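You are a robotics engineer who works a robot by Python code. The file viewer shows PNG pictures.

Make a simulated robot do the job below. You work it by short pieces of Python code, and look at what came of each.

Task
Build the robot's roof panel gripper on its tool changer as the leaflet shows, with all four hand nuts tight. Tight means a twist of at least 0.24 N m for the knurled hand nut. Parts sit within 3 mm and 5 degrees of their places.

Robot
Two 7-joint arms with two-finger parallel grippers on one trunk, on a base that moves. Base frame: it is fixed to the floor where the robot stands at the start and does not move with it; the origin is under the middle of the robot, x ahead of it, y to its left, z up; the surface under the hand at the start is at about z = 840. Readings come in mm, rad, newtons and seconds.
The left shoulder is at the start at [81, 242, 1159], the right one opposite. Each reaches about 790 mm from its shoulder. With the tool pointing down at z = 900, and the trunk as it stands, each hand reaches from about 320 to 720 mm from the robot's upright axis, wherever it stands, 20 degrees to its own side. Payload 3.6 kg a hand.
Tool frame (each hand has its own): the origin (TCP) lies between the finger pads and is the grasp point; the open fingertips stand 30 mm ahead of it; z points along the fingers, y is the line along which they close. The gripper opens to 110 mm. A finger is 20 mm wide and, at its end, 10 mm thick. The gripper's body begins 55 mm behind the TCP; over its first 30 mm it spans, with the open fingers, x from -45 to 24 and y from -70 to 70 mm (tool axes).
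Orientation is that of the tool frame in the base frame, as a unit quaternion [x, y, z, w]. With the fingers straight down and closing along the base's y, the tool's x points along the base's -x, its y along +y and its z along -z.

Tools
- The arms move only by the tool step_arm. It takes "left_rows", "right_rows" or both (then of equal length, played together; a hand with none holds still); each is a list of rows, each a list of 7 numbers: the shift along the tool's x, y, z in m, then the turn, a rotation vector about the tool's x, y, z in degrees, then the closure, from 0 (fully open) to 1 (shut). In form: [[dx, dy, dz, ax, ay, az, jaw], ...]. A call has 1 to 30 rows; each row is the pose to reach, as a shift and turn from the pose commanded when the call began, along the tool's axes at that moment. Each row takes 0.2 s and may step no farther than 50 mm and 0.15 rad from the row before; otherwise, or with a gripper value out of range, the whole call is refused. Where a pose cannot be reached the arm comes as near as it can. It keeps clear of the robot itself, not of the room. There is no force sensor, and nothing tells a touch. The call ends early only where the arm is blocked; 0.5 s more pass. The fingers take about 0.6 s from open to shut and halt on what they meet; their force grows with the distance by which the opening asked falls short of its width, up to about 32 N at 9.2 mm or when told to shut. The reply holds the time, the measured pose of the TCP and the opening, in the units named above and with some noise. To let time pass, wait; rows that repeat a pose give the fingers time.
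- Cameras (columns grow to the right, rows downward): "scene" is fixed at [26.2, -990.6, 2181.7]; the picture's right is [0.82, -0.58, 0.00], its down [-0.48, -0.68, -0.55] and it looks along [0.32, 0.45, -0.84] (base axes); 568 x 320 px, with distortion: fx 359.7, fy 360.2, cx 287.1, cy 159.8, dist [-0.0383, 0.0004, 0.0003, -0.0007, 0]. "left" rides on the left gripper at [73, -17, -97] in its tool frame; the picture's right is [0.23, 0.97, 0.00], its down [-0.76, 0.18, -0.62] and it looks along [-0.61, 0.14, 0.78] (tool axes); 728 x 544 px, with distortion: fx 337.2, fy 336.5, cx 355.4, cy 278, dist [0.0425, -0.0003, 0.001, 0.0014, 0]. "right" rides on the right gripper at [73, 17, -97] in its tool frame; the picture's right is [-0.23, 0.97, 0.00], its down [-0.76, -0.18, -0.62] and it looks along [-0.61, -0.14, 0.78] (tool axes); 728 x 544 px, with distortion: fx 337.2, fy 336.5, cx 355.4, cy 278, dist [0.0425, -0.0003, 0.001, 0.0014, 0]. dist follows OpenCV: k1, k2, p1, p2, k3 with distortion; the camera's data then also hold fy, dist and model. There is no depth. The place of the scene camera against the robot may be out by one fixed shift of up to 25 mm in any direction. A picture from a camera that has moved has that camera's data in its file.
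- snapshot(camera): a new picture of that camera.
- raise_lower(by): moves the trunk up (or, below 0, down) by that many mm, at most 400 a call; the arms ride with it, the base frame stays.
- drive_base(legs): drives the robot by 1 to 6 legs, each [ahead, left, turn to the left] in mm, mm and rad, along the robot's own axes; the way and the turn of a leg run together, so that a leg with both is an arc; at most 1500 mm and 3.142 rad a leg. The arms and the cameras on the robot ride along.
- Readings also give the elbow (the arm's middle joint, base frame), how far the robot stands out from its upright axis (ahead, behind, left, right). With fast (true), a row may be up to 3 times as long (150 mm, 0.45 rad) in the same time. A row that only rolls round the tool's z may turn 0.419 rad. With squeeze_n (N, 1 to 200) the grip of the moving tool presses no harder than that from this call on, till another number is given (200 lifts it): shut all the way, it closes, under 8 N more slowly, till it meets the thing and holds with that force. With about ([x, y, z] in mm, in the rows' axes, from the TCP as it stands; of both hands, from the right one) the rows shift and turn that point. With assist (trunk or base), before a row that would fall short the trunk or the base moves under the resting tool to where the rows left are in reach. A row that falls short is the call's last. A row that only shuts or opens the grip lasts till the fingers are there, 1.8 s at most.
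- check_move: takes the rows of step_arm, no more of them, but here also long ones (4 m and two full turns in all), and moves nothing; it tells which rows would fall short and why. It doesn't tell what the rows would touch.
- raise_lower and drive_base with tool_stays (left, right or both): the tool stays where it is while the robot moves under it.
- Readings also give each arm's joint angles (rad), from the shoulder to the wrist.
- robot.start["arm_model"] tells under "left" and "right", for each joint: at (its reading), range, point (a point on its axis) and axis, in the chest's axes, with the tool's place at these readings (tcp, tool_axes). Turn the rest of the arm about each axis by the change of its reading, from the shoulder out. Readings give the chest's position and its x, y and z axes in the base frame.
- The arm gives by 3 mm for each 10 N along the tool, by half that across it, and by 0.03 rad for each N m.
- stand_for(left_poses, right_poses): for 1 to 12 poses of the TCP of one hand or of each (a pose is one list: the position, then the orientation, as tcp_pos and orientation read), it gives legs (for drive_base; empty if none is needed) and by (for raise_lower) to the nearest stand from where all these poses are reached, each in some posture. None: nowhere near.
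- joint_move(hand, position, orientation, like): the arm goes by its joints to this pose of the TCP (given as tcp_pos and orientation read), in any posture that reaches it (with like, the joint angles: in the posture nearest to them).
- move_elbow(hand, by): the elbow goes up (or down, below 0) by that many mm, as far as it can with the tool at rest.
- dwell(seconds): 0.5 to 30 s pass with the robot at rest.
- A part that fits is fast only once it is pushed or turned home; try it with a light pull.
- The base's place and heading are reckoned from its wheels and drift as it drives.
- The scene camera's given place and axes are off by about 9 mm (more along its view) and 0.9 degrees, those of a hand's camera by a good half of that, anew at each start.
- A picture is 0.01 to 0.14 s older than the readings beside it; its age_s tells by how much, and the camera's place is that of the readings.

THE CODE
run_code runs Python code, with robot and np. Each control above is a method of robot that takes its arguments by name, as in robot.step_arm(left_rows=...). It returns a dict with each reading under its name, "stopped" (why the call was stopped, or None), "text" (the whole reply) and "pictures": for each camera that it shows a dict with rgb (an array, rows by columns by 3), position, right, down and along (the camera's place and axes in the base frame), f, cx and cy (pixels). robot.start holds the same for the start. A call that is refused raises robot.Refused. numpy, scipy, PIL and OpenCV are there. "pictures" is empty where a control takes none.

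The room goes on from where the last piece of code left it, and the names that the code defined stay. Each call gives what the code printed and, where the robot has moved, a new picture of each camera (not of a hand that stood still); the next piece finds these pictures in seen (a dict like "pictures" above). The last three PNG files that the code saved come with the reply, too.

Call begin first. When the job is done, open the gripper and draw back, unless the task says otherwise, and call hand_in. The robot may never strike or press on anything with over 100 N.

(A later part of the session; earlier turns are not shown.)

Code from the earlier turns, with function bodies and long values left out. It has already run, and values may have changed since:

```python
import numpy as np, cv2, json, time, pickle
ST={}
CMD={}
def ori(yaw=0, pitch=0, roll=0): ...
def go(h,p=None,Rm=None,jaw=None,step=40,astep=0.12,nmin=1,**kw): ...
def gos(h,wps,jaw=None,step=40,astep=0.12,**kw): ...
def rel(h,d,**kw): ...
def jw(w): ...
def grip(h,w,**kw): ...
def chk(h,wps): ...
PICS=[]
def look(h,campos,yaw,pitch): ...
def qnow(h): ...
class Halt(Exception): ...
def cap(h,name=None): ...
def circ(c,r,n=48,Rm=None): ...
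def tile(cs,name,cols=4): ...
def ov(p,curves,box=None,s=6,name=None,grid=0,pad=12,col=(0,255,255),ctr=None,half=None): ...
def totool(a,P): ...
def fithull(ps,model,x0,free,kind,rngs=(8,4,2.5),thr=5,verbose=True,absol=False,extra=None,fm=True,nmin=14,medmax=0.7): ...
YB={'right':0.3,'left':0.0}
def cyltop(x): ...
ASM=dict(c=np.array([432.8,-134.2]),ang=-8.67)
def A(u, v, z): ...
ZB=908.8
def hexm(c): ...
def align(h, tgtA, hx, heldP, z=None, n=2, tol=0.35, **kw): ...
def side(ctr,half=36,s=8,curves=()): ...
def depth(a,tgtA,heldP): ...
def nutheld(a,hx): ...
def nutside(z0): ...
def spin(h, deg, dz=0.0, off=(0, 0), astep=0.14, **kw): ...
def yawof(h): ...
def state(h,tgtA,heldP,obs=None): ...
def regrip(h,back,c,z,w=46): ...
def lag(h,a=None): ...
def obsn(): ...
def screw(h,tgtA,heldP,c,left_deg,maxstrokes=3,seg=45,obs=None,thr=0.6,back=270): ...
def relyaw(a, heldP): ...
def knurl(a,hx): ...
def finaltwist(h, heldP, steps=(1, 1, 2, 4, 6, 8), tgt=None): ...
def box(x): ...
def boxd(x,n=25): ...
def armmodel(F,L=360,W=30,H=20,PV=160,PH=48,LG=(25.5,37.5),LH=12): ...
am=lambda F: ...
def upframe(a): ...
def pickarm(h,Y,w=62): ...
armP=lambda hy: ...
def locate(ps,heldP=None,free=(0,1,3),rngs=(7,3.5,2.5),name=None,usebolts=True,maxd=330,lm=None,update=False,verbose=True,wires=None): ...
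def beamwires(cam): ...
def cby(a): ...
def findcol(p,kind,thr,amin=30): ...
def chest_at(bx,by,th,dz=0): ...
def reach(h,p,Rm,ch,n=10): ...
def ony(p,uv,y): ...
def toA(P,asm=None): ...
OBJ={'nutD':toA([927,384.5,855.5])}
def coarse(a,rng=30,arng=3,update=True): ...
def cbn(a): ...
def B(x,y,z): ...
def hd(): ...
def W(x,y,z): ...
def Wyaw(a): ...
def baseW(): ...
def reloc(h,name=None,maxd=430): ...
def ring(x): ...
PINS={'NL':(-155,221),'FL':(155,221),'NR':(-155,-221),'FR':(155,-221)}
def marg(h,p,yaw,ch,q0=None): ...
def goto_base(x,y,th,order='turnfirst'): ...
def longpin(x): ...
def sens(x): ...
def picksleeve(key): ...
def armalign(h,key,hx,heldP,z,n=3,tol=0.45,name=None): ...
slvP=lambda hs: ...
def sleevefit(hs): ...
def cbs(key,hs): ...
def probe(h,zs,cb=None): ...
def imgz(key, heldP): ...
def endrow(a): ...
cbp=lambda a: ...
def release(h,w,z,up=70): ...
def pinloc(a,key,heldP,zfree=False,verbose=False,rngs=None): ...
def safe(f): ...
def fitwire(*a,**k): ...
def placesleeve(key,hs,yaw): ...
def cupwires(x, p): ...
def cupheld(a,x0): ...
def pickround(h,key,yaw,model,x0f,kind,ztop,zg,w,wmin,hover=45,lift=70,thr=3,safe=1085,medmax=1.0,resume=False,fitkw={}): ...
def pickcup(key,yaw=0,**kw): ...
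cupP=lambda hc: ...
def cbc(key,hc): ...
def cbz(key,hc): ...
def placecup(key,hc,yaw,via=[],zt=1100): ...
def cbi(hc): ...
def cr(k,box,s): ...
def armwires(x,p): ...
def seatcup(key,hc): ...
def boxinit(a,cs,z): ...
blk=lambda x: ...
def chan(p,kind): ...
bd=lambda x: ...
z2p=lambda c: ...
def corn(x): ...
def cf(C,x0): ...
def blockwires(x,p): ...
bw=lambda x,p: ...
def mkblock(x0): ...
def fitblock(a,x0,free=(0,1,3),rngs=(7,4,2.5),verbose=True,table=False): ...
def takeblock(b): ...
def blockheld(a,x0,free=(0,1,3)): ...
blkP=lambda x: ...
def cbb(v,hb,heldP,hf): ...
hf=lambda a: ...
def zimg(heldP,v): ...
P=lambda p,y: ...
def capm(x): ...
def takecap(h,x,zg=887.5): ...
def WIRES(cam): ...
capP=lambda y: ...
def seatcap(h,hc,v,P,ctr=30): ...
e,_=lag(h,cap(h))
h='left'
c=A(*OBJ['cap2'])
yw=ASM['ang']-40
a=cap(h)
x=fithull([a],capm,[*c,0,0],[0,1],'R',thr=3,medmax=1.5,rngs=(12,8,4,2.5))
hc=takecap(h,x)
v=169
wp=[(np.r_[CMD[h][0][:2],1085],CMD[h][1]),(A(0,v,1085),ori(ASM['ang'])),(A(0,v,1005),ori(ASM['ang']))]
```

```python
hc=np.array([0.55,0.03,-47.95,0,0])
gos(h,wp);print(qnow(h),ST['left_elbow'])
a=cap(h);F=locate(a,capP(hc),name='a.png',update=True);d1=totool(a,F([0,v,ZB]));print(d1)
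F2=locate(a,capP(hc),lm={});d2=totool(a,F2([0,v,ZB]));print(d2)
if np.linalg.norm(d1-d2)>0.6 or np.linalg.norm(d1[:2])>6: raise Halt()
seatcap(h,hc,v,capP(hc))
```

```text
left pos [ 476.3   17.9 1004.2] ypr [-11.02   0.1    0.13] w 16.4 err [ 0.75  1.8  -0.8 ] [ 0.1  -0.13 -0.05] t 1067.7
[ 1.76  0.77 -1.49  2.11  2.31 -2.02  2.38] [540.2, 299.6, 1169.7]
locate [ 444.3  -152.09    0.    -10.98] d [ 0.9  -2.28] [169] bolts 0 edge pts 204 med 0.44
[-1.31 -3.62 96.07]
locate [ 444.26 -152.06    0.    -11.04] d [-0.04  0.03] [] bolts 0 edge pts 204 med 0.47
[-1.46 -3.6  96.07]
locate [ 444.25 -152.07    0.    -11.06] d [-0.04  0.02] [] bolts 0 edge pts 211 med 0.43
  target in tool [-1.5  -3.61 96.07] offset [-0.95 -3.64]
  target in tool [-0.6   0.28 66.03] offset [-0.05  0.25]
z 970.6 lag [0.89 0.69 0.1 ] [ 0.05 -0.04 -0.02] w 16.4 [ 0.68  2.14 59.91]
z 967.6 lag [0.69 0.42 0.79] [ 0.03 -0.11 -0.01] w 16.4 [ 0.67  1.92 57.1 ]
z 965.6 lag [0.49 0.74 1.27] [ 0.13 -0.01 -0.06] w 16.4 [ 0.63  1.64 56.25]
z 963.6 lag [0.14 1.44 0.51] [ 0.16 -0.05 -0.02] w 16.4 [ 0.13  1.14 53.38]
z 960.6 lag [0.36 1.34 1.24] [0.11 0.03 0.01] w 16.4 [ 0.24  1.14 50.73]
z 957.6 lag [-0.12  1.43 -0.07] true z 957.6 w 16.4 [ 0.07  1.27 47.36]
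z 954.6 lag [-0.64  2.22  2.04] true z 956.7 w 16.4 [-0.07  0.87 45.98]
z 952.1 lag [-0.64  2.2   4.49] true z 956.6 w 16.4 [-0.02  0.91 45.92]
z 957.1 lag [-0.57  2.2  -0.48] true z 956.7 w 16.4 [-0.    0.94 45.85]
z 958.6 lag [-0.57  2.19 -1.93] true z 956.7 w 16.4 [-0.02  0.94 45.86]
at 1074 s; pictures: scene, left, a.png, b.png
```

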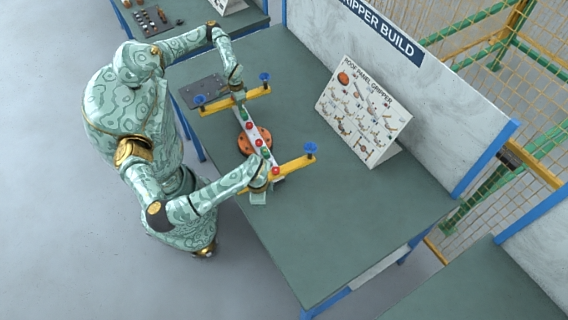

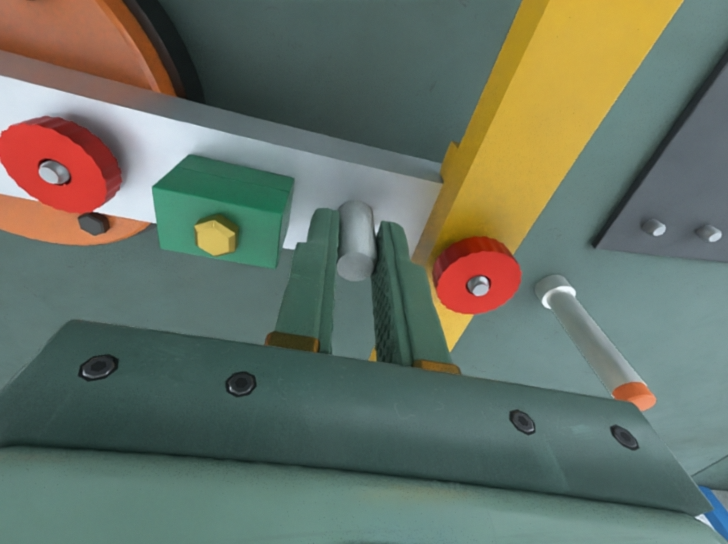

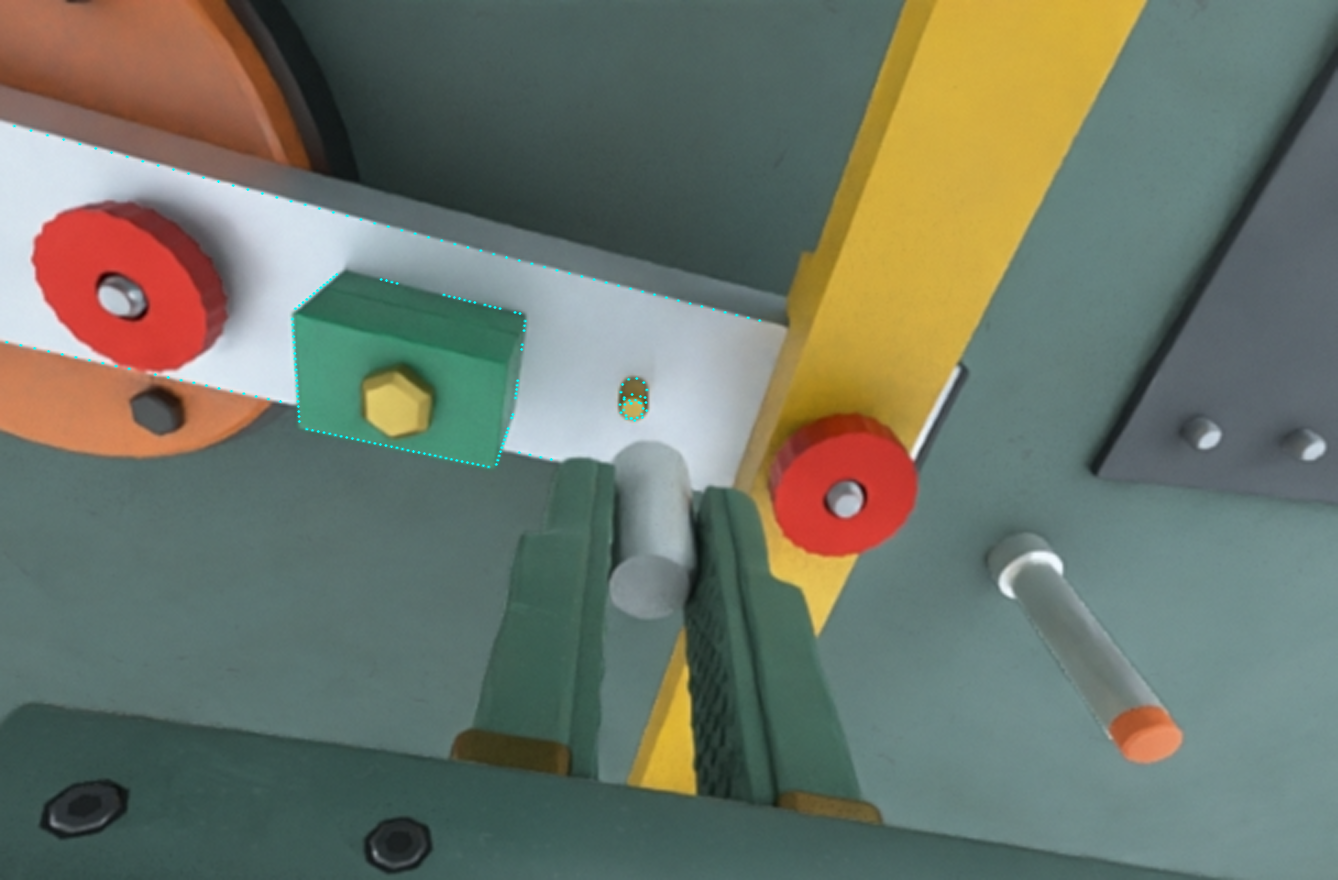

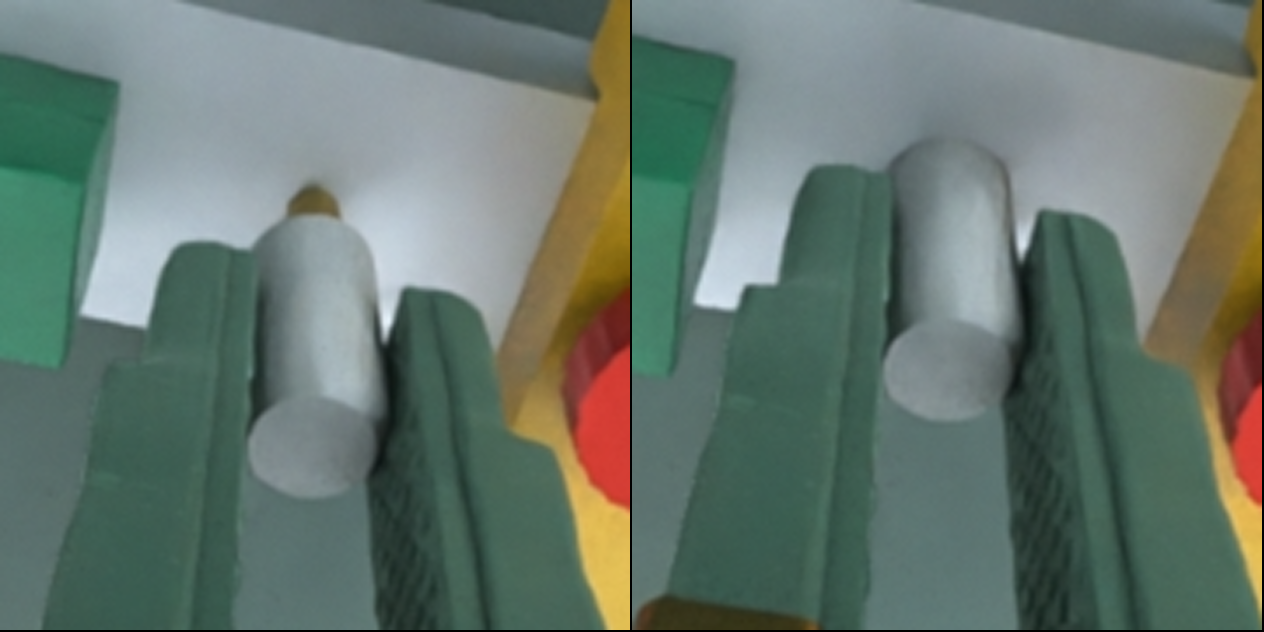

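```python
p=CMD[h][0]+[-0.5,2.0,0];p[2]=956.7;go(h,p,verbose=False);print(lag(h,cap(h)))
grip(h,24.5,verbose=False);rel(h,[0,0,30],step=8,verbose=False);rel(h,[0,0,30],step=20,verbose=False)
a=cap(h);locate(a,update=True);ov(a,[capm([*A(0,v,ZB),0,0])[::2]],ctr=A(0,v,ZB+20),half=90,s=4,name='b.png');a0=a
c=A(*OBJ['sensor']);yw=ASM['ang']-30
wp=[(np.r_[CMD[h][0][:2],1085],CMD[h][1]),(np.r_[c[:2],1085],ori(yw)),(np.r_[c[:2],1020],ori(yw))];print(chk(h,wp+[(np.r_[c[:2],920],ori(yw))]))
gos(h,wp,jaw=jw(45));print(qnow(h),ST['left_elbow']);a=cap(h)
ov(a,[circ(c,11,24),circ(c+[0,0,106.5],8.5,24)],ctr=c+[0,0,60],half=90,s=5,name='a.png',grid=10)
```

```text
(array([-0.15,  0.31, -0.04]), array([ 0.01,  0.07, -0.12]))
locate [ 443.89 -152.34    0.    -11.2 ] d [-0.4  -0.25] [0] bolts 0 edge pts 237 med 0.43
every row is in reach
left pos [ 570.1  177.8 1019.9] ypr [-41.22  -0.04   0.11] w 44.8 err [-0.4   0.61 -0.1 ] [ 0.11 -0.04 -0.02] t 1079.9
[ 1.62  1.29 -1.28  2.09  2.39 -2.17  1.4 ] [480.9, 447.7, 1158.9]
at 1080 s; pictures: scene, left, b.png, a.png
```

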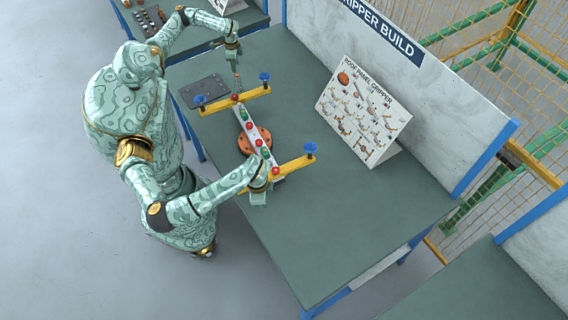

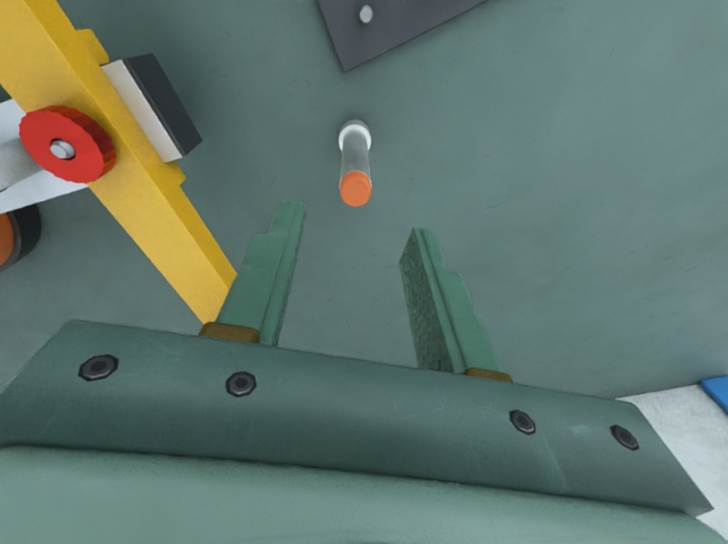

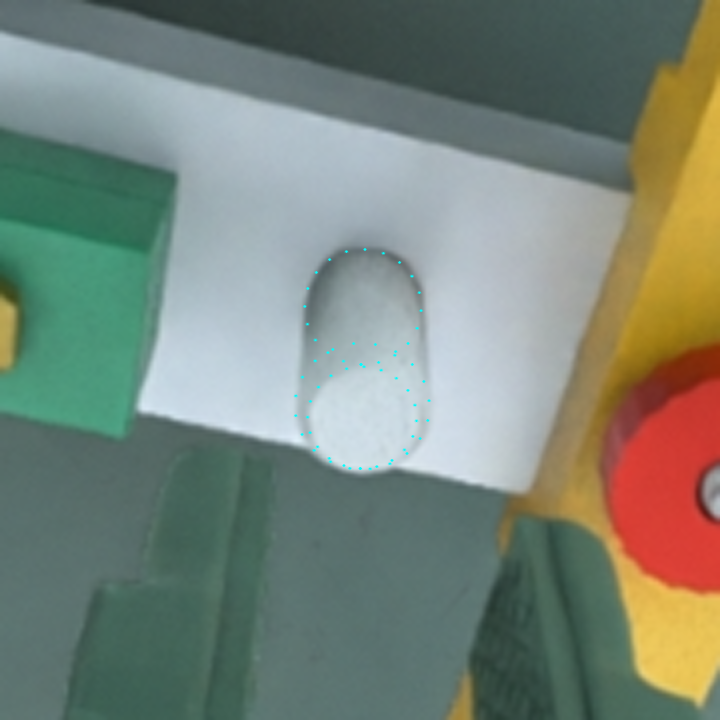

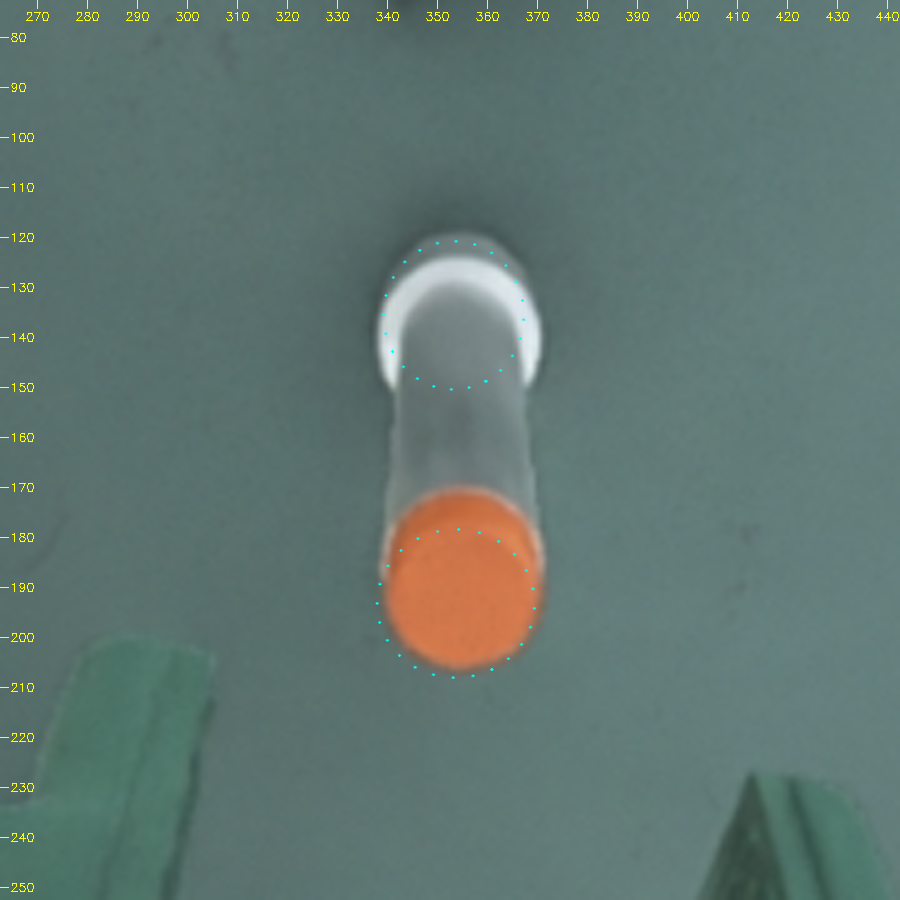

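```python
a1=a
t=fithull([a],cyltop,[c[0]-.5,c[1]+1,946,8.5,9],[0,1,3,4],'orange',thr=4,medmax=1.5);d=totool(a,t[:3]);print(d)
tgt=CMD[h][0]+CMD[h][1].apply([d[0],d[1]-YB[h],0])*0.8;tgt[2]=985;go(h,tgt,step=12);a=cap(h)
t=fithull([a],cyltop,t,[0,1,3,4],'orange',thr=4,medmax=1.5);t2=fithull([a0,a1,a],cyltop,t,range(5),'orange',thr=4,medmax=2.5)
def footw(x,p): # x,y,z bottom, r, h
    c_=p['position']-x[:3];az=np.arctan2(c_[1],c_[0]);arc=lambda r,z,s,n:np.c_[x[0]+r*np.cos(az+np.radians(np.linspace(-s,s,n))),x[1]+r*np.sin(az+np.radians(np.linspace(-s,s,n))),np.full(n,x[2]+z)]
    return [(arc(x[3],x[4],110,50),arc(x[3]+1,x[4],110,50),'lum'),(arc(x[3],0,55,24),arc(x[3]+1,0,55,24),'lum')]
f=fitwire([a],footw,[t[0],t[1],839.5,12.5,13],[0,1,3,4],rngs=(3,2.5,2),thr=3)
ov(a,[cyltop(t)[::2]]+[w[0] for w in footw(f,a)],ctr=np.r_[t[:2],900],half=90,s=5,name='a.png');print(totool(a,t[:3]),totool(a,f[:3]))
```

```text
fit [569.99 178.43 946.     8.41   8.41] n [53] med 0.06
[ 0.44  0.45 73.82]
left pos [568.7 177.5 985.4] ypr [-41.11  -0.15   0.07] w 44.8 err [-1.77 -0.2   0.4 ] [0.15 0.07 0.09] t 1080.9
fit [569.46 178.91 946.     8.4    8.16] n [61] med 0.06
fit [570.54 178.28 944.22   8.53   8.07] n [43, 53, 61] med 0.34
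wire [570.76 178.19 839.5   12.15  13.46] n 72 med 0.08
[ 0.95  0.83 39.15] [ -0.68   1.17 145.65]
at 1081 s; pictures: scene, left, a.png
```

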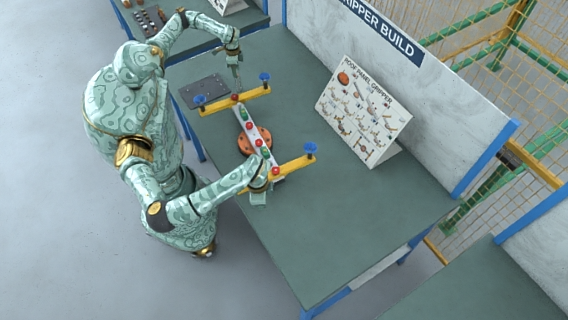

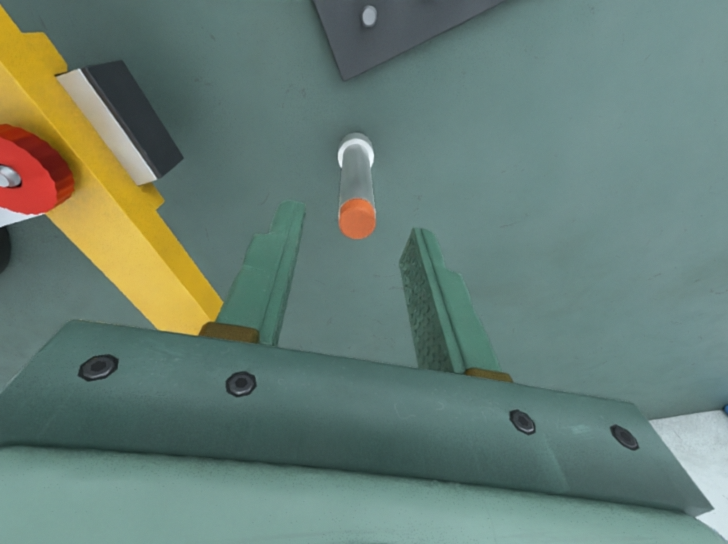

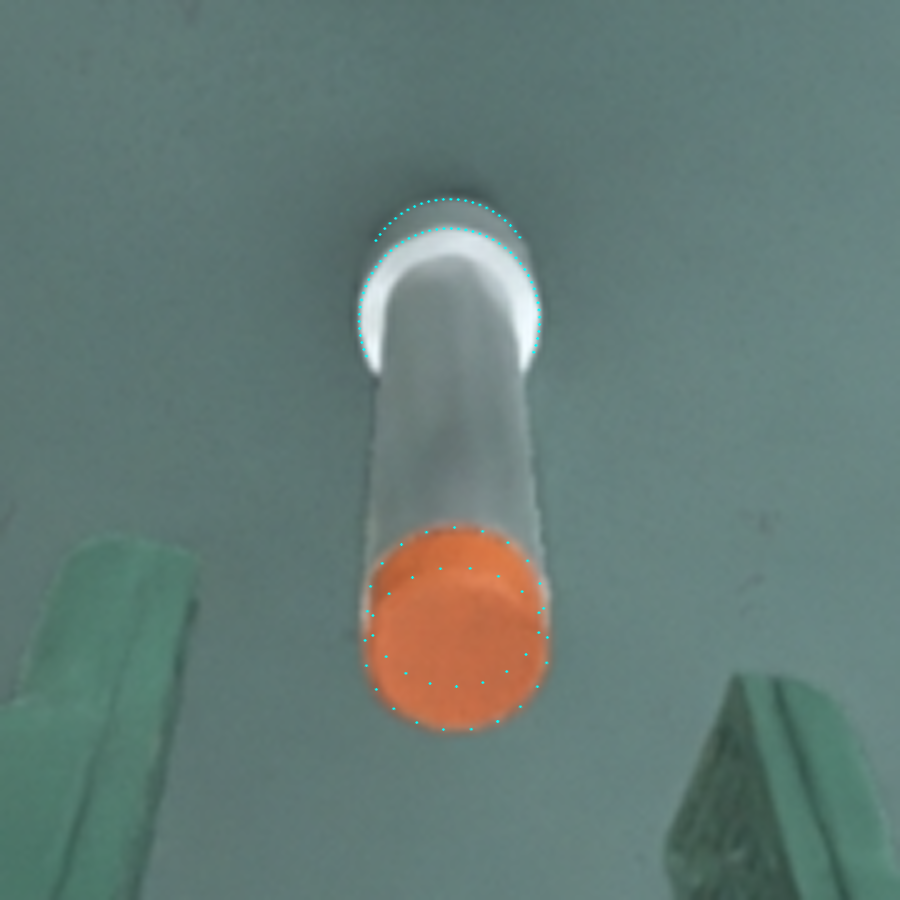

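```python
t=np.array([570.7,178.2,943.7,8.5,8.1]);t=fithull([a],cyltop,t,[0,1],'orange',thr=4,medmax=1.5);d=totool(a,t[:3]);print(d)
tgt=CMD[h][0]+CMD[h][1].apply([d[0],d[1]-YB[h],0])*0.7;tgt[2]=921;go(h,tgt,step=12)
for it in range(4):
    a=cap(h);f=fitwire([a],footw,[f[0],f[1],839.5,12.15,13.46],[0,1],rngs=(5,3,2),thr=3);t=fithull([a],cyltop,t,[0,1],'orange',thr=4,medmax=2.5)
    d=totool(a,f[:3]);dt=totool(a,t[:3]);print('in tool',d,dt);c1=ov(a,[cyltop(t)[::2]]+[w[0] for w in footw(f,a)],ctr=np.r_[t[:2],905],half=110,s=3)
    m=(d+dt)/2
    if abs(m[1])>5 or abs(m[0])>5: raise Halt()
    if (abs(m[1]-YB[h])<0.8 and abs(m[0])<1.8) or it==3: break
    rel(h,CMD[h][1].apply([m[0],m[1]-YB[h],0])*[.7,.7,0],verbose=False)
grip(h,0)
if ST[h+'_gripper_width']<13: raise Halt()
rel(h,[0,0,20],step=7,verbose=False);rel(h,[0,0,30],step=25)
def sensheld(a,f0,t0):
    q=upframe(a);f=fitwire([q],footw,f0,[0,1],rngs=(5,3,2),thr=3,verbose=False);t=fithull([q],cyltop,t0,[0,1],'orange',thr=4,medmax=3,fm=False,verbose=False);return f,t,q
fh,th,q=sensheld(cap(h),[-d[0],0,-d[2],12.15,13.46],[-dt[0],0,-dt[2],8.5,8.1]);print(fh,th)
tile([c1,ov(q,[cyltop(th)[::2]]+[w[0] for w in footw(fh,q)],ctr=[0,0,-15],half=110,s=3)],'a.png',2)
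```

```text
fit [570.55 178.37 943.7    8.5    8.1 ] n [61] med 0.12
[-0.23  1.14 41.45]
left pos [570.8 176.9 920.2] ypr [-41.11  -0.15   0.07] w 44.8 err [-0.31 -1.29 -0.8 ] [0.15 0.07 0.09] t 1082.9
wire [570.16 177.68 839.5   12.15  13.46] n 74 med 0.11
fit [570.23 177.83 943.7    8.5    8.1 ] n [89] med 0.3
in tool [ 0.85 -0.21 80.85] [  0.97  -0.11 -23.35]
left pos [571.  176.8 921.5] ypr [-41.22  -0.     0.  ] w 17.1 err [-0.11 -1.39  0.5 ] [ 0.    0.   -0.02] t 1083.7
left pos [570.9 179.3 972.6] ypr [-41.11  -0.     0.  ] w 17.1 err [-0.21  1.11  1.6 ] [0.   0.   0.09] t 1085.7
[ -0.47  -0.04 -80.85  12.15  13.46] [-0.87  0.11 23.35  8.5   8.1 ]
at 1086 s; pictures: scene, left, a.png
```

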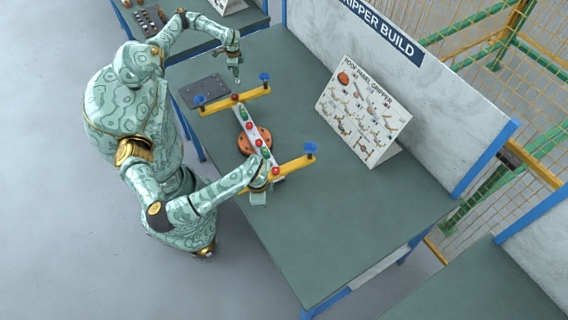

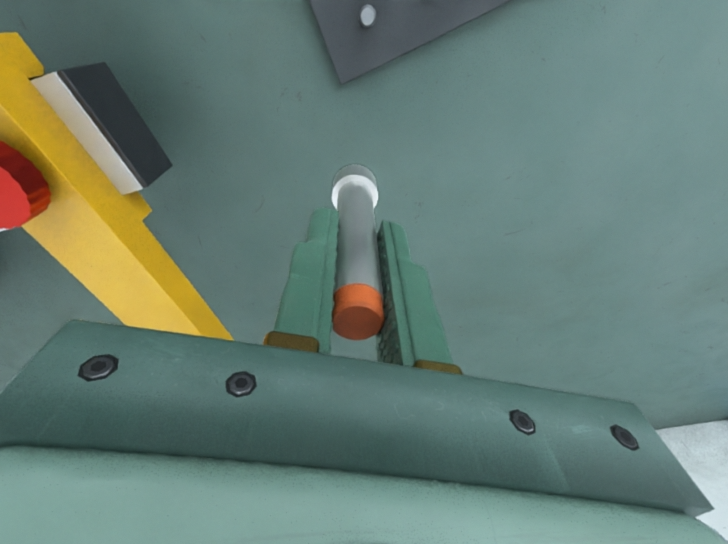

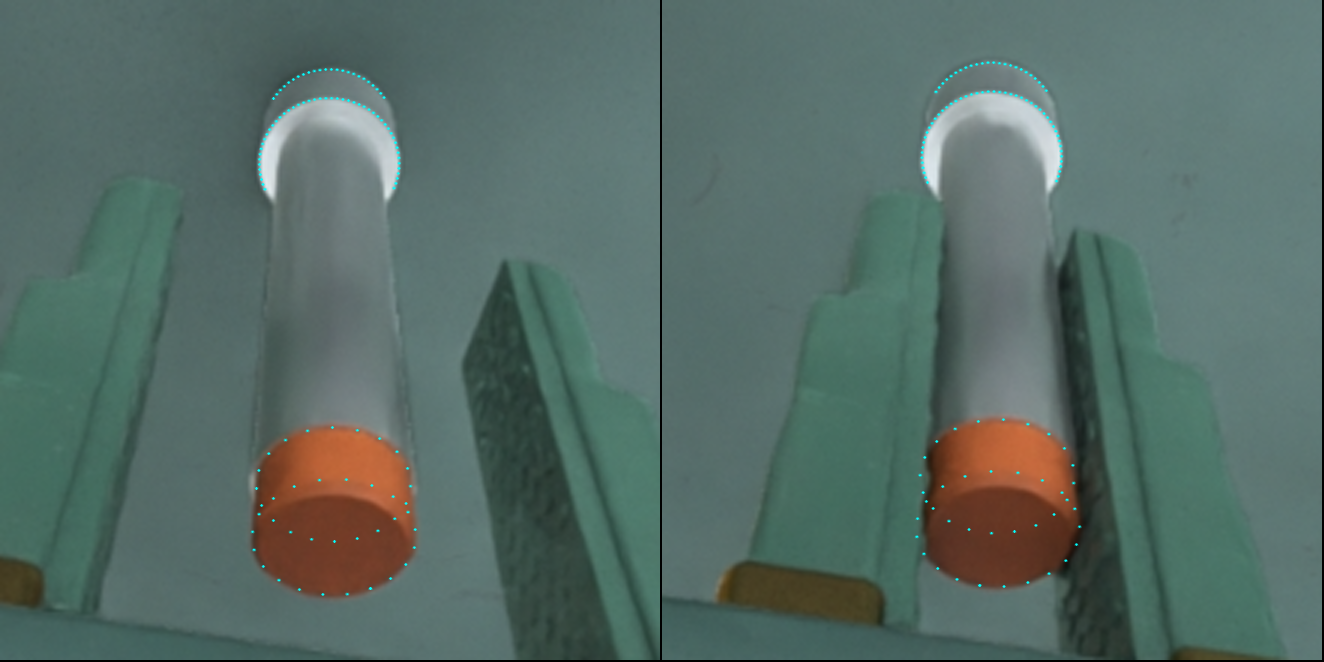

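```python
v=0;yw=ASM['ang']-20
sensP=np.vstack([circ(fh[:3],13.5,24),circ([fh[0],fh[1],fh[2]+14],13.5,24),circ(th[:3],10,24)])
wp=[(np.r_[CMD[h][0][:2],1095],CMD[h][1]),(A(0,0,1090),ori(yw)),(A(0,0,1045),ori(yw))];print(chk(h,wp+[(A(0,0,980),ori(yw))]))
gos(h,wp);print(qnow(h),ST['left_elbow'])
a=cap(h);F=locate(a,sensP,name='a.png',update=True);d1=totool(a,F([0,v,ZB]));print(d1)
F2=locate(a,sensP,lm={});d2=totool(a,F2([0,v,ZB]));print(d2)
print(sensheld(a,fh,th)[:2])
```

```text
every row is in reach
left pos [ 441.8 -153.4 1046.1] ypr [-31.21   0.11   0.03] w 17.1 err [-2.09 -1.06  1.1 ] [-0.03 -0.11 -0.01] t 1089.1
[ 1.8   0.2  -1.43  1.55  2.37 -2.13  2.11] [511.5, 126.7, 1189.8]
locate [ 445.75 -150.65    0.    -11.14] d [1.86 1.68] [] bolts 2 edge pts 334 med 0.42
[ -1.82   3.37 136.68]
locate [ 445.75 -150.65    0.    -11.14] d [-0. -0.] [] bolts 2 edge pts 334 med 0.42
[ -1.82   3.37 136.68]
(array([ -0.27,   0.05, -80.85,  12.15,  13.46]), array([-0.77,  0.14, 23.35,  8.5 ,  8.1 ]))
at 1089 s; pictures: scene, left, a.png
```

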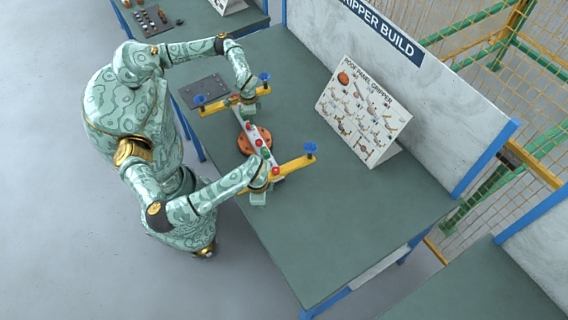

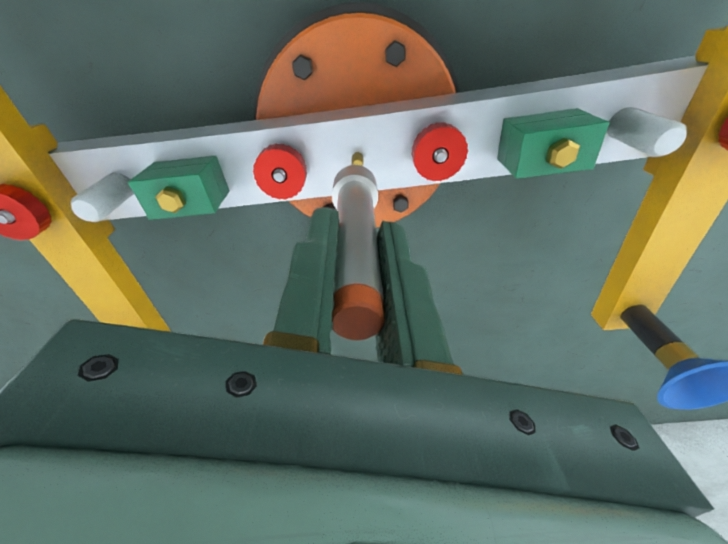

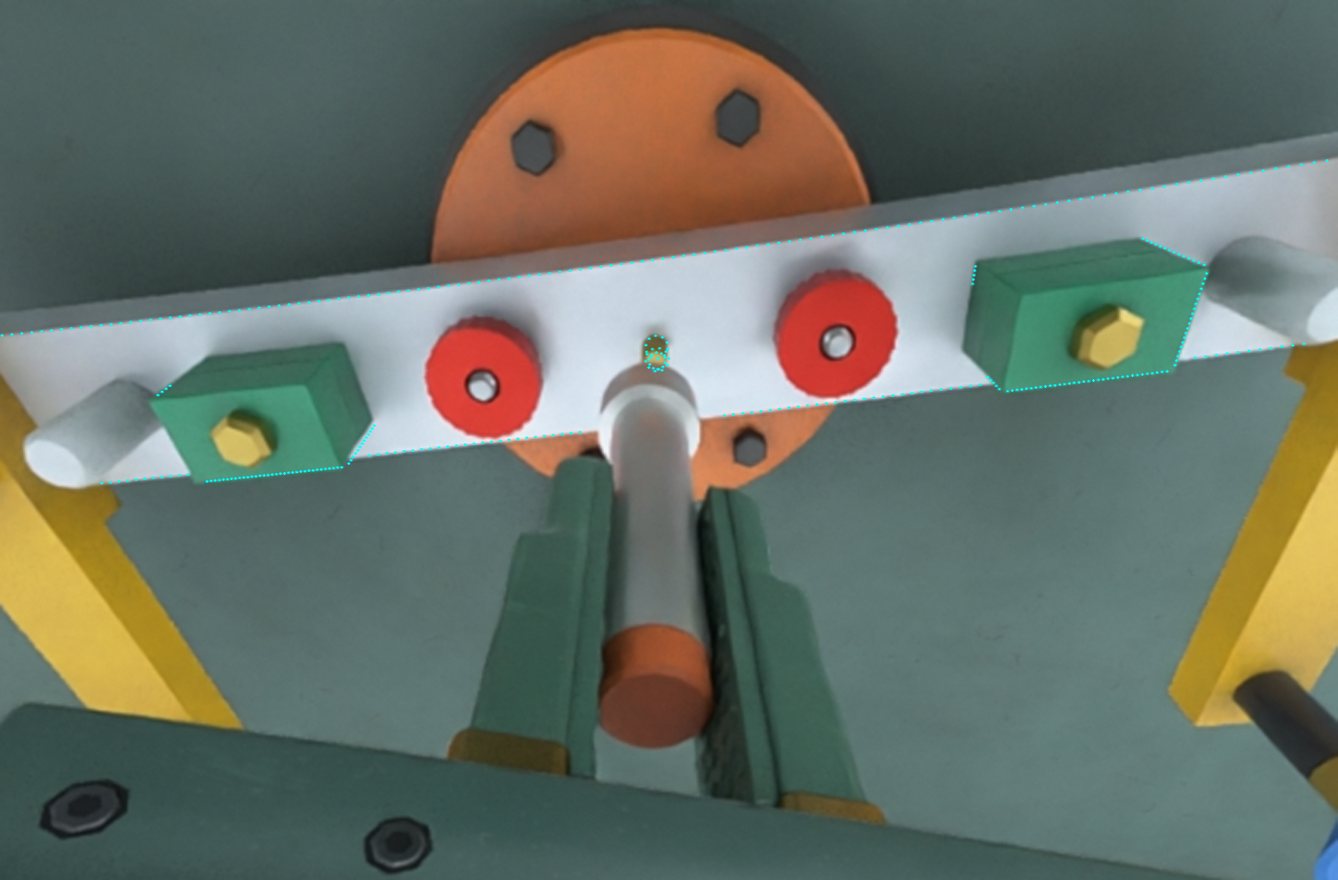

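```python
hs_=np.array([-0.45,0.0,-80.85,0,0])
seatcap(h,hs_,0,sensP,ctr=40)
print(sensheld(cap(h),fh,th)[:2])
```

```text
locate [ 445.74 -150.68    0.    -11.14] d [-0.01 -0.03] [] bolts 2 edge pts 341 med 0.43
  target in tool [ -1.82   3.34 136.68] offset [-2.27  3.34]
  target in tool [ 2.77 -0.7  98.56] offset [ 2.32 -0.7 ]
  target in tool [ 0.29  0.01 98.74] offset [-0.16  0.01]
z 1003.5 lag [-0.34 -0.06  0.58] [-0.06 -0.04  0.03] w 17.1 [ 0.23 -1.45 93.63]
z 1000.5 lag [-0.2  -0.75  0.01] [-0.16  0.    0.02] w 17.1 [ 0.46 -0.6  90.11]
z 998.5 lag [-0.81 -0.68 -0.08] [-0.37 -0.16  0.08] w 17.1 [ 0.75 -0.19 88.42]
z 996.5 lag [ 0.42 -1.    1.07] [-0.38  0.03  0.04] w 17.1 [ 0.86 -0.12 86.68]
z 993.5 lag [-0.07  0.11  0.28] [-0.49  0.07  0.06] w 17.1 [ 0.84 -0.2  83.45]
z 990.5 lag [ 0.35 -0.64  0.73] true z 991.3 w 17.1 [ 0.98 -0.15 80.55]
z 987.5 lag [ 0.36 -0.63  3.64] true z 991.2 w 17.1 [ 1.05 -0.02 80.32]
z 985.0 lag [ 0.34 -0.65  6.13] true z 991.2 w 17.1 [ 1.05  0.02 80.33]
z 990.0 lag [ 0.38 -0.69  1.12] true z 991.2 w 17.1 [ 1.04  0.02 80.33]
z 991.5 lag [ 0.39 -0.73 -0.38] true z 991.2 w 17.1 [ 1.06 -0.01 80.3 ]
(array([ -0.19,   0.12, -80.85,  12.15,  13.46]), array([-0.7 ,  0.  , 23.35,  8.5 ,  8.1 ]))
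at 1096 s; pictures: scene, left, b.png
```

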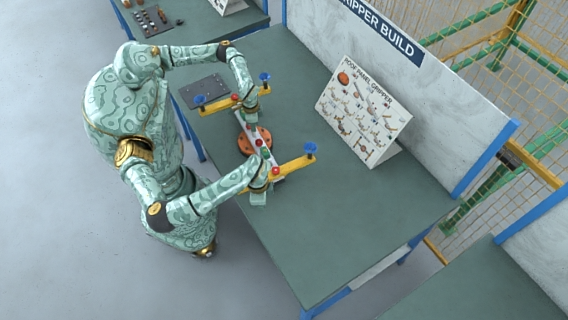

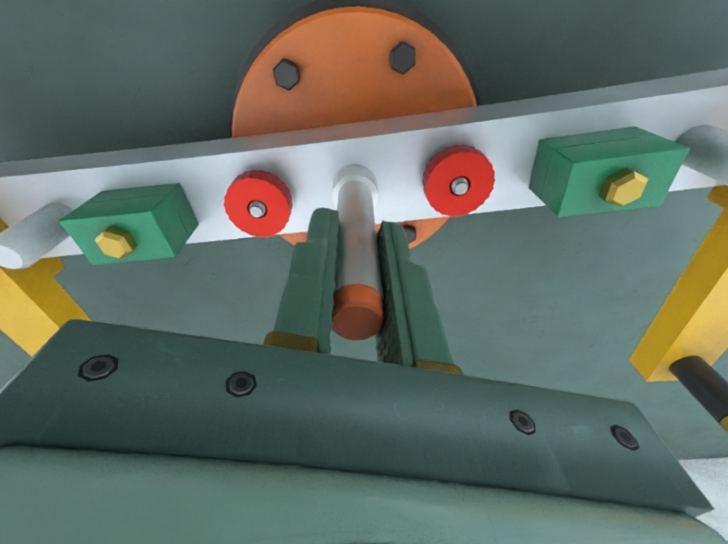

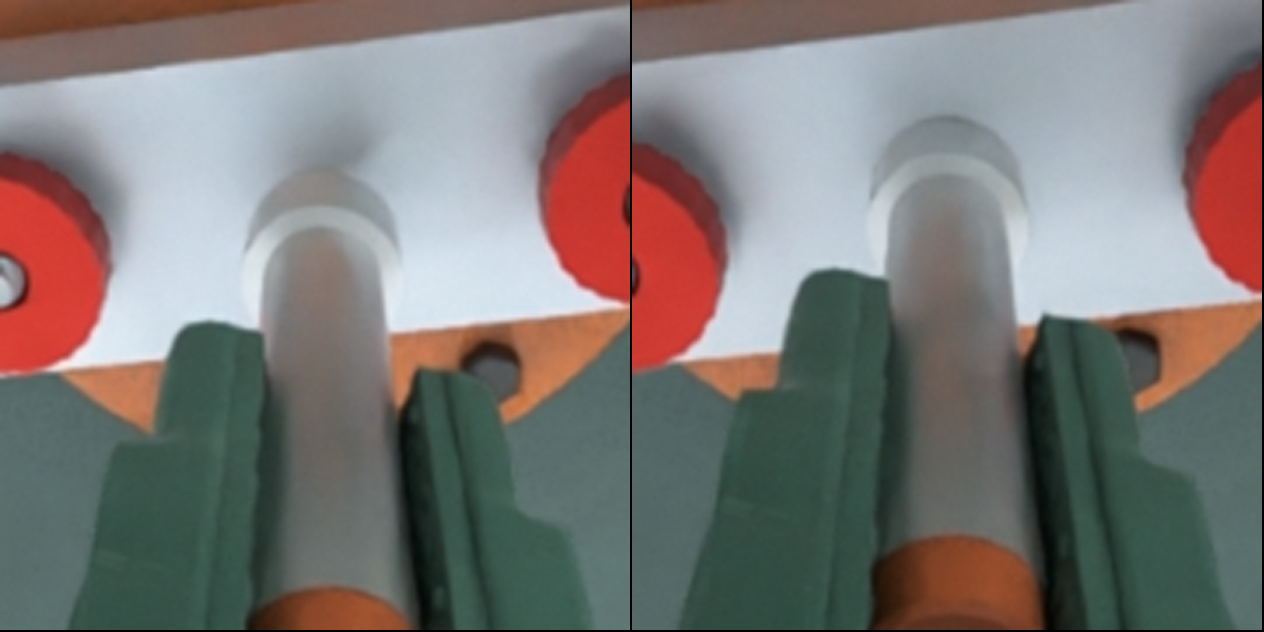

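```python
probe(h,[992.4,993.2],cb=zimg(sensP,0));e,_=lag(h,cap(h))
if e[2]>-1.3: print('not holding');raise Halt()
probe(h,[991.2])
grip(h,45,verbose=False);rel(h,[0,0,40],step=12,verbose=False);rel(h,[0,0,60],step=20,verbose=False)
a=cap(h);F=locate(a,sensP,update=True)
t=fithull([a],cyltop,[*A(0,0,ZB+104.2),8.5,8.1],[0,1],'orange',thr=4,medmax=2.5,rngs=(5,3,2.5));print('tip in assembly frame',toA(t[:3]))
ov(a,[cyltop(t)[::2],circ(A(0,0,ZB),12.15,30)],ctr=A(0,0,ZB+50),half=90,s=4,name='b.png')
```

```text
z 992.4 lag [ 0.39 -0.73 -1.23] true z 991.2 w 17.1 [ 1.09  0.04 80.28]
z 993.2 lag [ 0.38 -0.73 -2.03] true z 991.2 w 17.1 [ 1.08  0.03 80.29]
z 991.2 lag [ 0.39 -0.69 -0.02] true z 991.2 w 17.1 
locate [ 445.04 -151.47    0.    -11.15] d [-0.71 -0.81] [] bolts 0 edge pts 308 med 0.3
fit [ 445.28 -151.51 1013.      8.5     8.1 ] n [39] med 0.52
tip in assembly frame [   0.24    0.   1013.  ]
at 1100 s; pictures: scene, left, b.png
```

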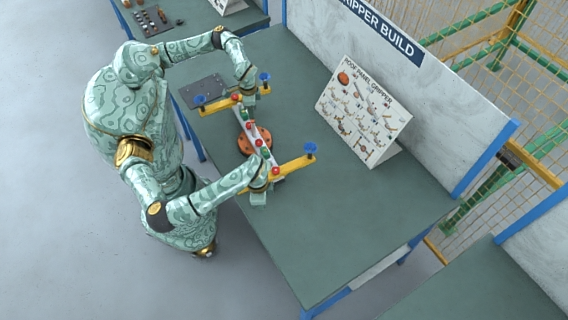

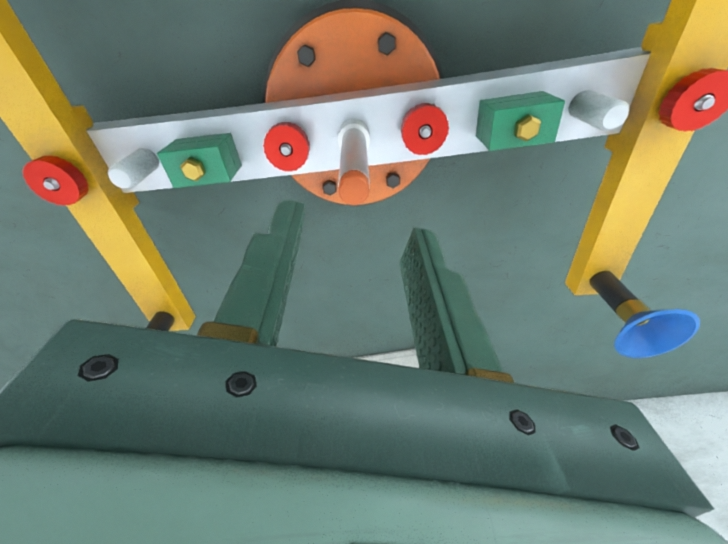

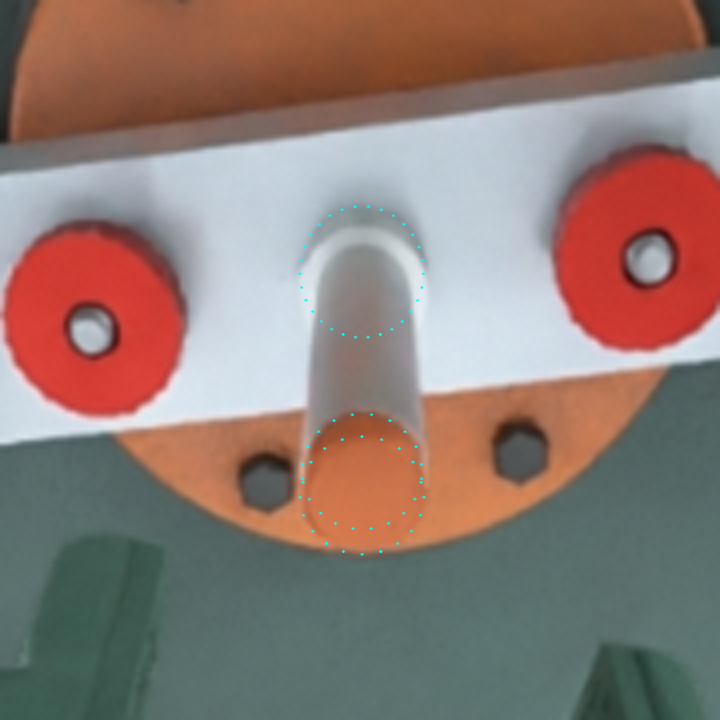

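```python
opts=[]
for z in(1230,1200,1170):
  for u_ in(-70,-40):
    for pt in(-20,20,0):
        pr=look(h,A(u_-60,0,z+97),ASM['ang'],pt)
        r=chk(h,[(np.r_[CMD[h][0][:2],1130],CMD[h][1]),pr]);dn=pr[1].apply([-0.61,0.14,0.78])
        print(z,u_,pt,toA(pr[0]),'cam dir',dn.round(2),r[:60])
```

```text
1230 -70 -20 [ -92.74   -0.18 1210.21] cam dir [ 0.31 -0.07 -0.95] left hand would fall short: row 2 (row 2: joint 5 at its end
1230 -70 20 [ -26.39   -0.18 1261.49] cam dir [ 0.84 -0.17 -0.52] every row is in reach
1230 -70 0 [ -55.05   -0.18 1230.  ] cam dir [ 0.61 -0.12 -0.78] left hand would fall short: row 2 (row 2: joint 5 at its end
1230 -40 -20 [ -62.74   -0.18 1210.21] cam dir [ 0.31 -0.07 -0.95] left hand would fall short: row 2 (row 2: joint 5 at its end
1230 -40 20 [   3.61   -0.18 1261.49] cam dir [ 0.84 -0.17 -0.52] every row is in reach
1230 -40 0 [ -25.05   -0.18 1230.  ] cam dir [ 0.61 -0.12 -0.78] left hand would fall short: row 2 (row 2: joint 5 at its end
1200 -70 -20 [ -92.74   -0.18 1180.21] cam dir [ 0.31 -0.07 -0.95] left hand would fall short: row 2 (row 2: joint 5 at its end
1200 -70 20 [ -26.39   -0.18 1231.49] cam dir [ 0.84 -0.17 -0.52] every row is in reach
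1200 -70 0 [ -55.05   -0.18 1200.  ] cam dir [ 0.61 -0.12 -0.78] every row is in reach
1200 -40 -20 [ -62.74   -0.18 1180.21] cam dir [ 0.31 -0.07 -0.95] left hand would fall short: row 2 (row 2: joint 5 at its end
1200 -40 20 [   3.61   -0.18 1231.49] cam dir [ 0.84 -0.17 -0.52] every row is in reach
1200 -40 0 [ -25.05   -0.18 1200.  ] cam dir [ 0.61 -0.12 -0.78] every row is in reach
1170 -70 -20 [ -92.74   -0.18 1150.21] cam dir [ 0.31 -0.07 -0.95] left hand would fall short: row 2 (row 2: joint 5 at its end
1170 -70 20 [ -26.39   -0.18 1201.49] cam dir [ 0.84 -0.17 -0.52] every row is in reach
1170 -70 0 [ -55.05   -0.18 1170.  ] cam dir [ 0.61 -0.12 -0.78] every row is in reach
1170 -40 -20 [ -62.74   -0.18 1150.21] cam dir [ 0.31 -0.07 -0.95] left hand would fall short: row 2 (row 2: joint 5 at its end
1170 -40 20 [   3.61   -0.18 1201.49] cam dir [ 0.84 -0.17 -0.52] every row is in reach
1170 -40 0 [ -25.05   -0.18 1170.  ] cam dir [ 0.61 -0.12 -0.78] every row is in reach
at 1100 s; pictures: scene
```

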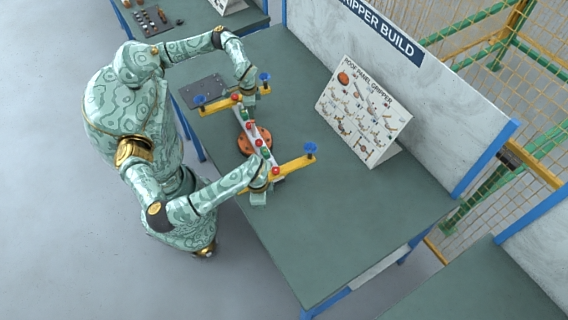

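```python
pr=look(h,A(-130,0,1297),ASM['ang'],0)
gos(h,[(np.r_[CMD[h][0][:2],1130],CMD[h][1]),pr],jaw=0.0)
a=cap(h);F=locate(a,update=True,maxd=520,rngs=(6,4,2.5))
cur=[circ(A(u_,v_,1001.7),28.1,40) for u_,v_ in PINS.values()]+[circ(A(0,v_,925),19,30) for v_ in(52,-52)]+[circ(A(0,v_,946),19,30) for v_ in(221,-221)]+[circ(A(0,v_,ZB+39.5),7.2,16) for v_ in(169,-169)]+[circ(A(0,0,1013),8.5,16)]
ov(a,cur,box=(0,0,728,400),s=2.2,name='a.png')
# stored close views of the leaflet
cands=[(i,p['cam'],np.round(p['position']),np.round(p['along'],2)) for i,p in enumerate(PICS) if p['cam']!='scene' and p['along'][2]>-0.55 and p['position'][0]>450];print(cands)
```

```text
left pos [ 390.1 -142.9 1202.6] ypr [-24.49   0.14  -0.09] w 110.0 err [-0.9 -1.9  2.6] [-0.14 -0.09 -0.08] t 1101.5
locate [ 444.43 -150.85    0.    -11.04] d [-0.62  0.62] [] bolts 0 edge pts 391 med 0.21
[(0, 'right', array([ 507., -283., 1175.]), array([ 0.88, -0.05, -0.47])), (1, 'right', array([ 614., -317., 1132.]), array([ 0.96, -0.05, -0.29])), (2, 'right', array([ 628., -398., 1019.]), array([ 0.89, -0.04, -0.44])), (3, 'right', array([ 632., -229., 1020.]), array([ 0.89, -0.05, -0.44])), (4, 'right', array([ 642., -420., 1082.]), array([ 1.  , -0.05, -0.06])), (5, 'right', array([ 647., -236., 1079.]), array([ 1.  , -0.05, -0.06])), (106, 'left', array([623.,  52., 984.]), array([-0.63, -0.76, -0.16])), (110, 'left', array([622.,  53., 984.]), array([-0.63, -0.76, -0.16])), (113, 'left', array([622.,  53., 984.]), array([-0.63, -0.76, -0.16])), (118, 'left', array([622.,  52., 984.]), array([-0.63, -0.76, -0.16])), (120, 'left', array([622.,  52., 984.]), array([-0.63, -0.76, -0.16])), (122, 'left', array([622.,  53., 984.]), array([-0.63, -0.76, -0.16])), (124, 'left', array([622.,  53., 984.]), array([-0.63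, -0.76, -0.16])), (126, 'left', array([621.,  52., 984.]), array([-0.63, -0.76, -0.16])), (128, 'left', array([621.,  54., 984.]), array([-0.63, -0.76, -0.16])), (130, 'left', array([621.,  54., 984.]), array([-0.63, -0.76, -0.16])), (131, 'left', array([621.,  54., 984.]), array([-0.63, -0.76, -0.16])), (133, 'left', array([622.,  54., 983.]), array([-0.63, -0.76, -0.16])), (134, 'left', array([622.,  54., 983.]), array([-0.63, -0.76, -0.16])), (136, 'left', array([622.,  55., 983.]), array([-0.63, -0.76, -0.16])), (137, 'left', array([622.,  55., 983.]), array([-0.63, -0.76, -0.16])), (139, 'left', array([621.,  54., 984.]), array([-0.63, -0.76, -0.16])), (140, 'left', array([621.,  54., 984.]), array([-0.63, -0.76, -0.16])), (142, 'left', array([624.,  54., 984.]), array([-0.63, -0.76, -0.16])), (144, 'left', array([623.,  53., 984.]), array([-0.63, -0.76, -0.16])), (146, 'left', array([623.,  55., 984.]), array([-0.63, -0.76, -0.16])), (148, 'left', array([623.,  55., 984.]), array([-0.63, -0.76, -0.16])), (150, 'left', array([623.,  55., 983.]), array([-0.63, -0.76, -0.16])), (152, 'left', array([623.,  55., 984.]), array([-0.63, -0.76, -0.16])), (154, 'left', array([623.,  55., 984.]), array([-0.63, -0.76, -0.16])), (156, 'left', array([623.,  55., 984.]), array([-0.63, -0.76, -0.16])), (157, 'left', array([623.,  55., 984.]), array([-0.63, -0.76, -0.16])), (159, 'left', array([623.,  55., 984.]), array([-0.63, -0.76, -0.16])), (161, 'left', array([623.,  55., 984.]), array([-0.63, -0.76, -0.16])), (163, 'left', array([623.,  56., 983.]), array([-0.63, -0.76, -0.16])), (165, 'left', array([623.,  55., 984.]), array([-0.63, -0.76, -0.16])), (167, 'left', array([623.,  55., 984.]), array([-0.63, -0.76, -0.16])), (169, 'left', array([623.,  55., 983.]), array([-0.63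, -0.76, -0.16])), (171, 'left', array([623.,  55., 984.]), array([-0.63, -0.76, -0.16])), (173, 'left', array([623.,  55., 984.]), array([-0.63, -0.76, -0.16])), (175, 'left', array([623.,  56., 984.]), array([-0.63, -0.76, -0.16])), (177, 'left', array([623.,  56., 984.]), array([-0.63, -0.76, -0.16])), (179, 'left', array([623.,  55., 984.]), array([-0.63, -0.76, -0.16])), (181, 'left', array([623.,  55., 984.]), array([-0.63, -0.76, -0.16])), (183, 'left', array([623.,  55., 983.]), array([-0.63, -0.76, -0.16])), (185, 'left', array([623.,  56., 984.]), array([-0.63, -0.76, -0.16])), (187, 'left', array([623.,  55., 983.]), array([-0.63, -0.76, -0.16])), (189, 'left', array([623.,  55., 984.]), array([-0.63, -0.76, -0.16])), (191, 'left', array([623.,  55., 984.]), array([-0.63, -0.76, -0.16])), (193, 'left', array([623.,  55., 984.]), array([-0.63, -0.76, -0.16])), (194, 'left', array([623.,  55., 984.]), array([-0.63, -0.76, -0.16])), (286, 'left', array([ 571.,  392., 1057.]), array([ 0.89,  0.07, -0.45])), (290, 'left', array([772., 345., 976.]), array([ 0.92,  0.11, -0.37])), (291, 'left', array([807., 348., 941.]), array([ 0.92,  0.11, -0.37])), (292, 'left', array([811., 347., 923.]), array([ 0.92,  0.11, -0.37])), (293, 'left', array([587., 358., 933.]), array([ 0.92,  0.11, -0.37])), (294, 'left', array([587., 359., 926.]), array([ 0.92,  0.1 , -0.37])), (295, 'left', array([589., 358., 922.]), array([ 0.92,  0.11, -0.37])), (296, 'left', array([588., 357., 922.]), array([ 0.92,  0.11, -0.37])), (381, 'left', array([ 491.,   52., 1096.]), array([ 0.85, -0.02, -0.53]))]
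at 1101 s; pictures: scene, left, a.png
```

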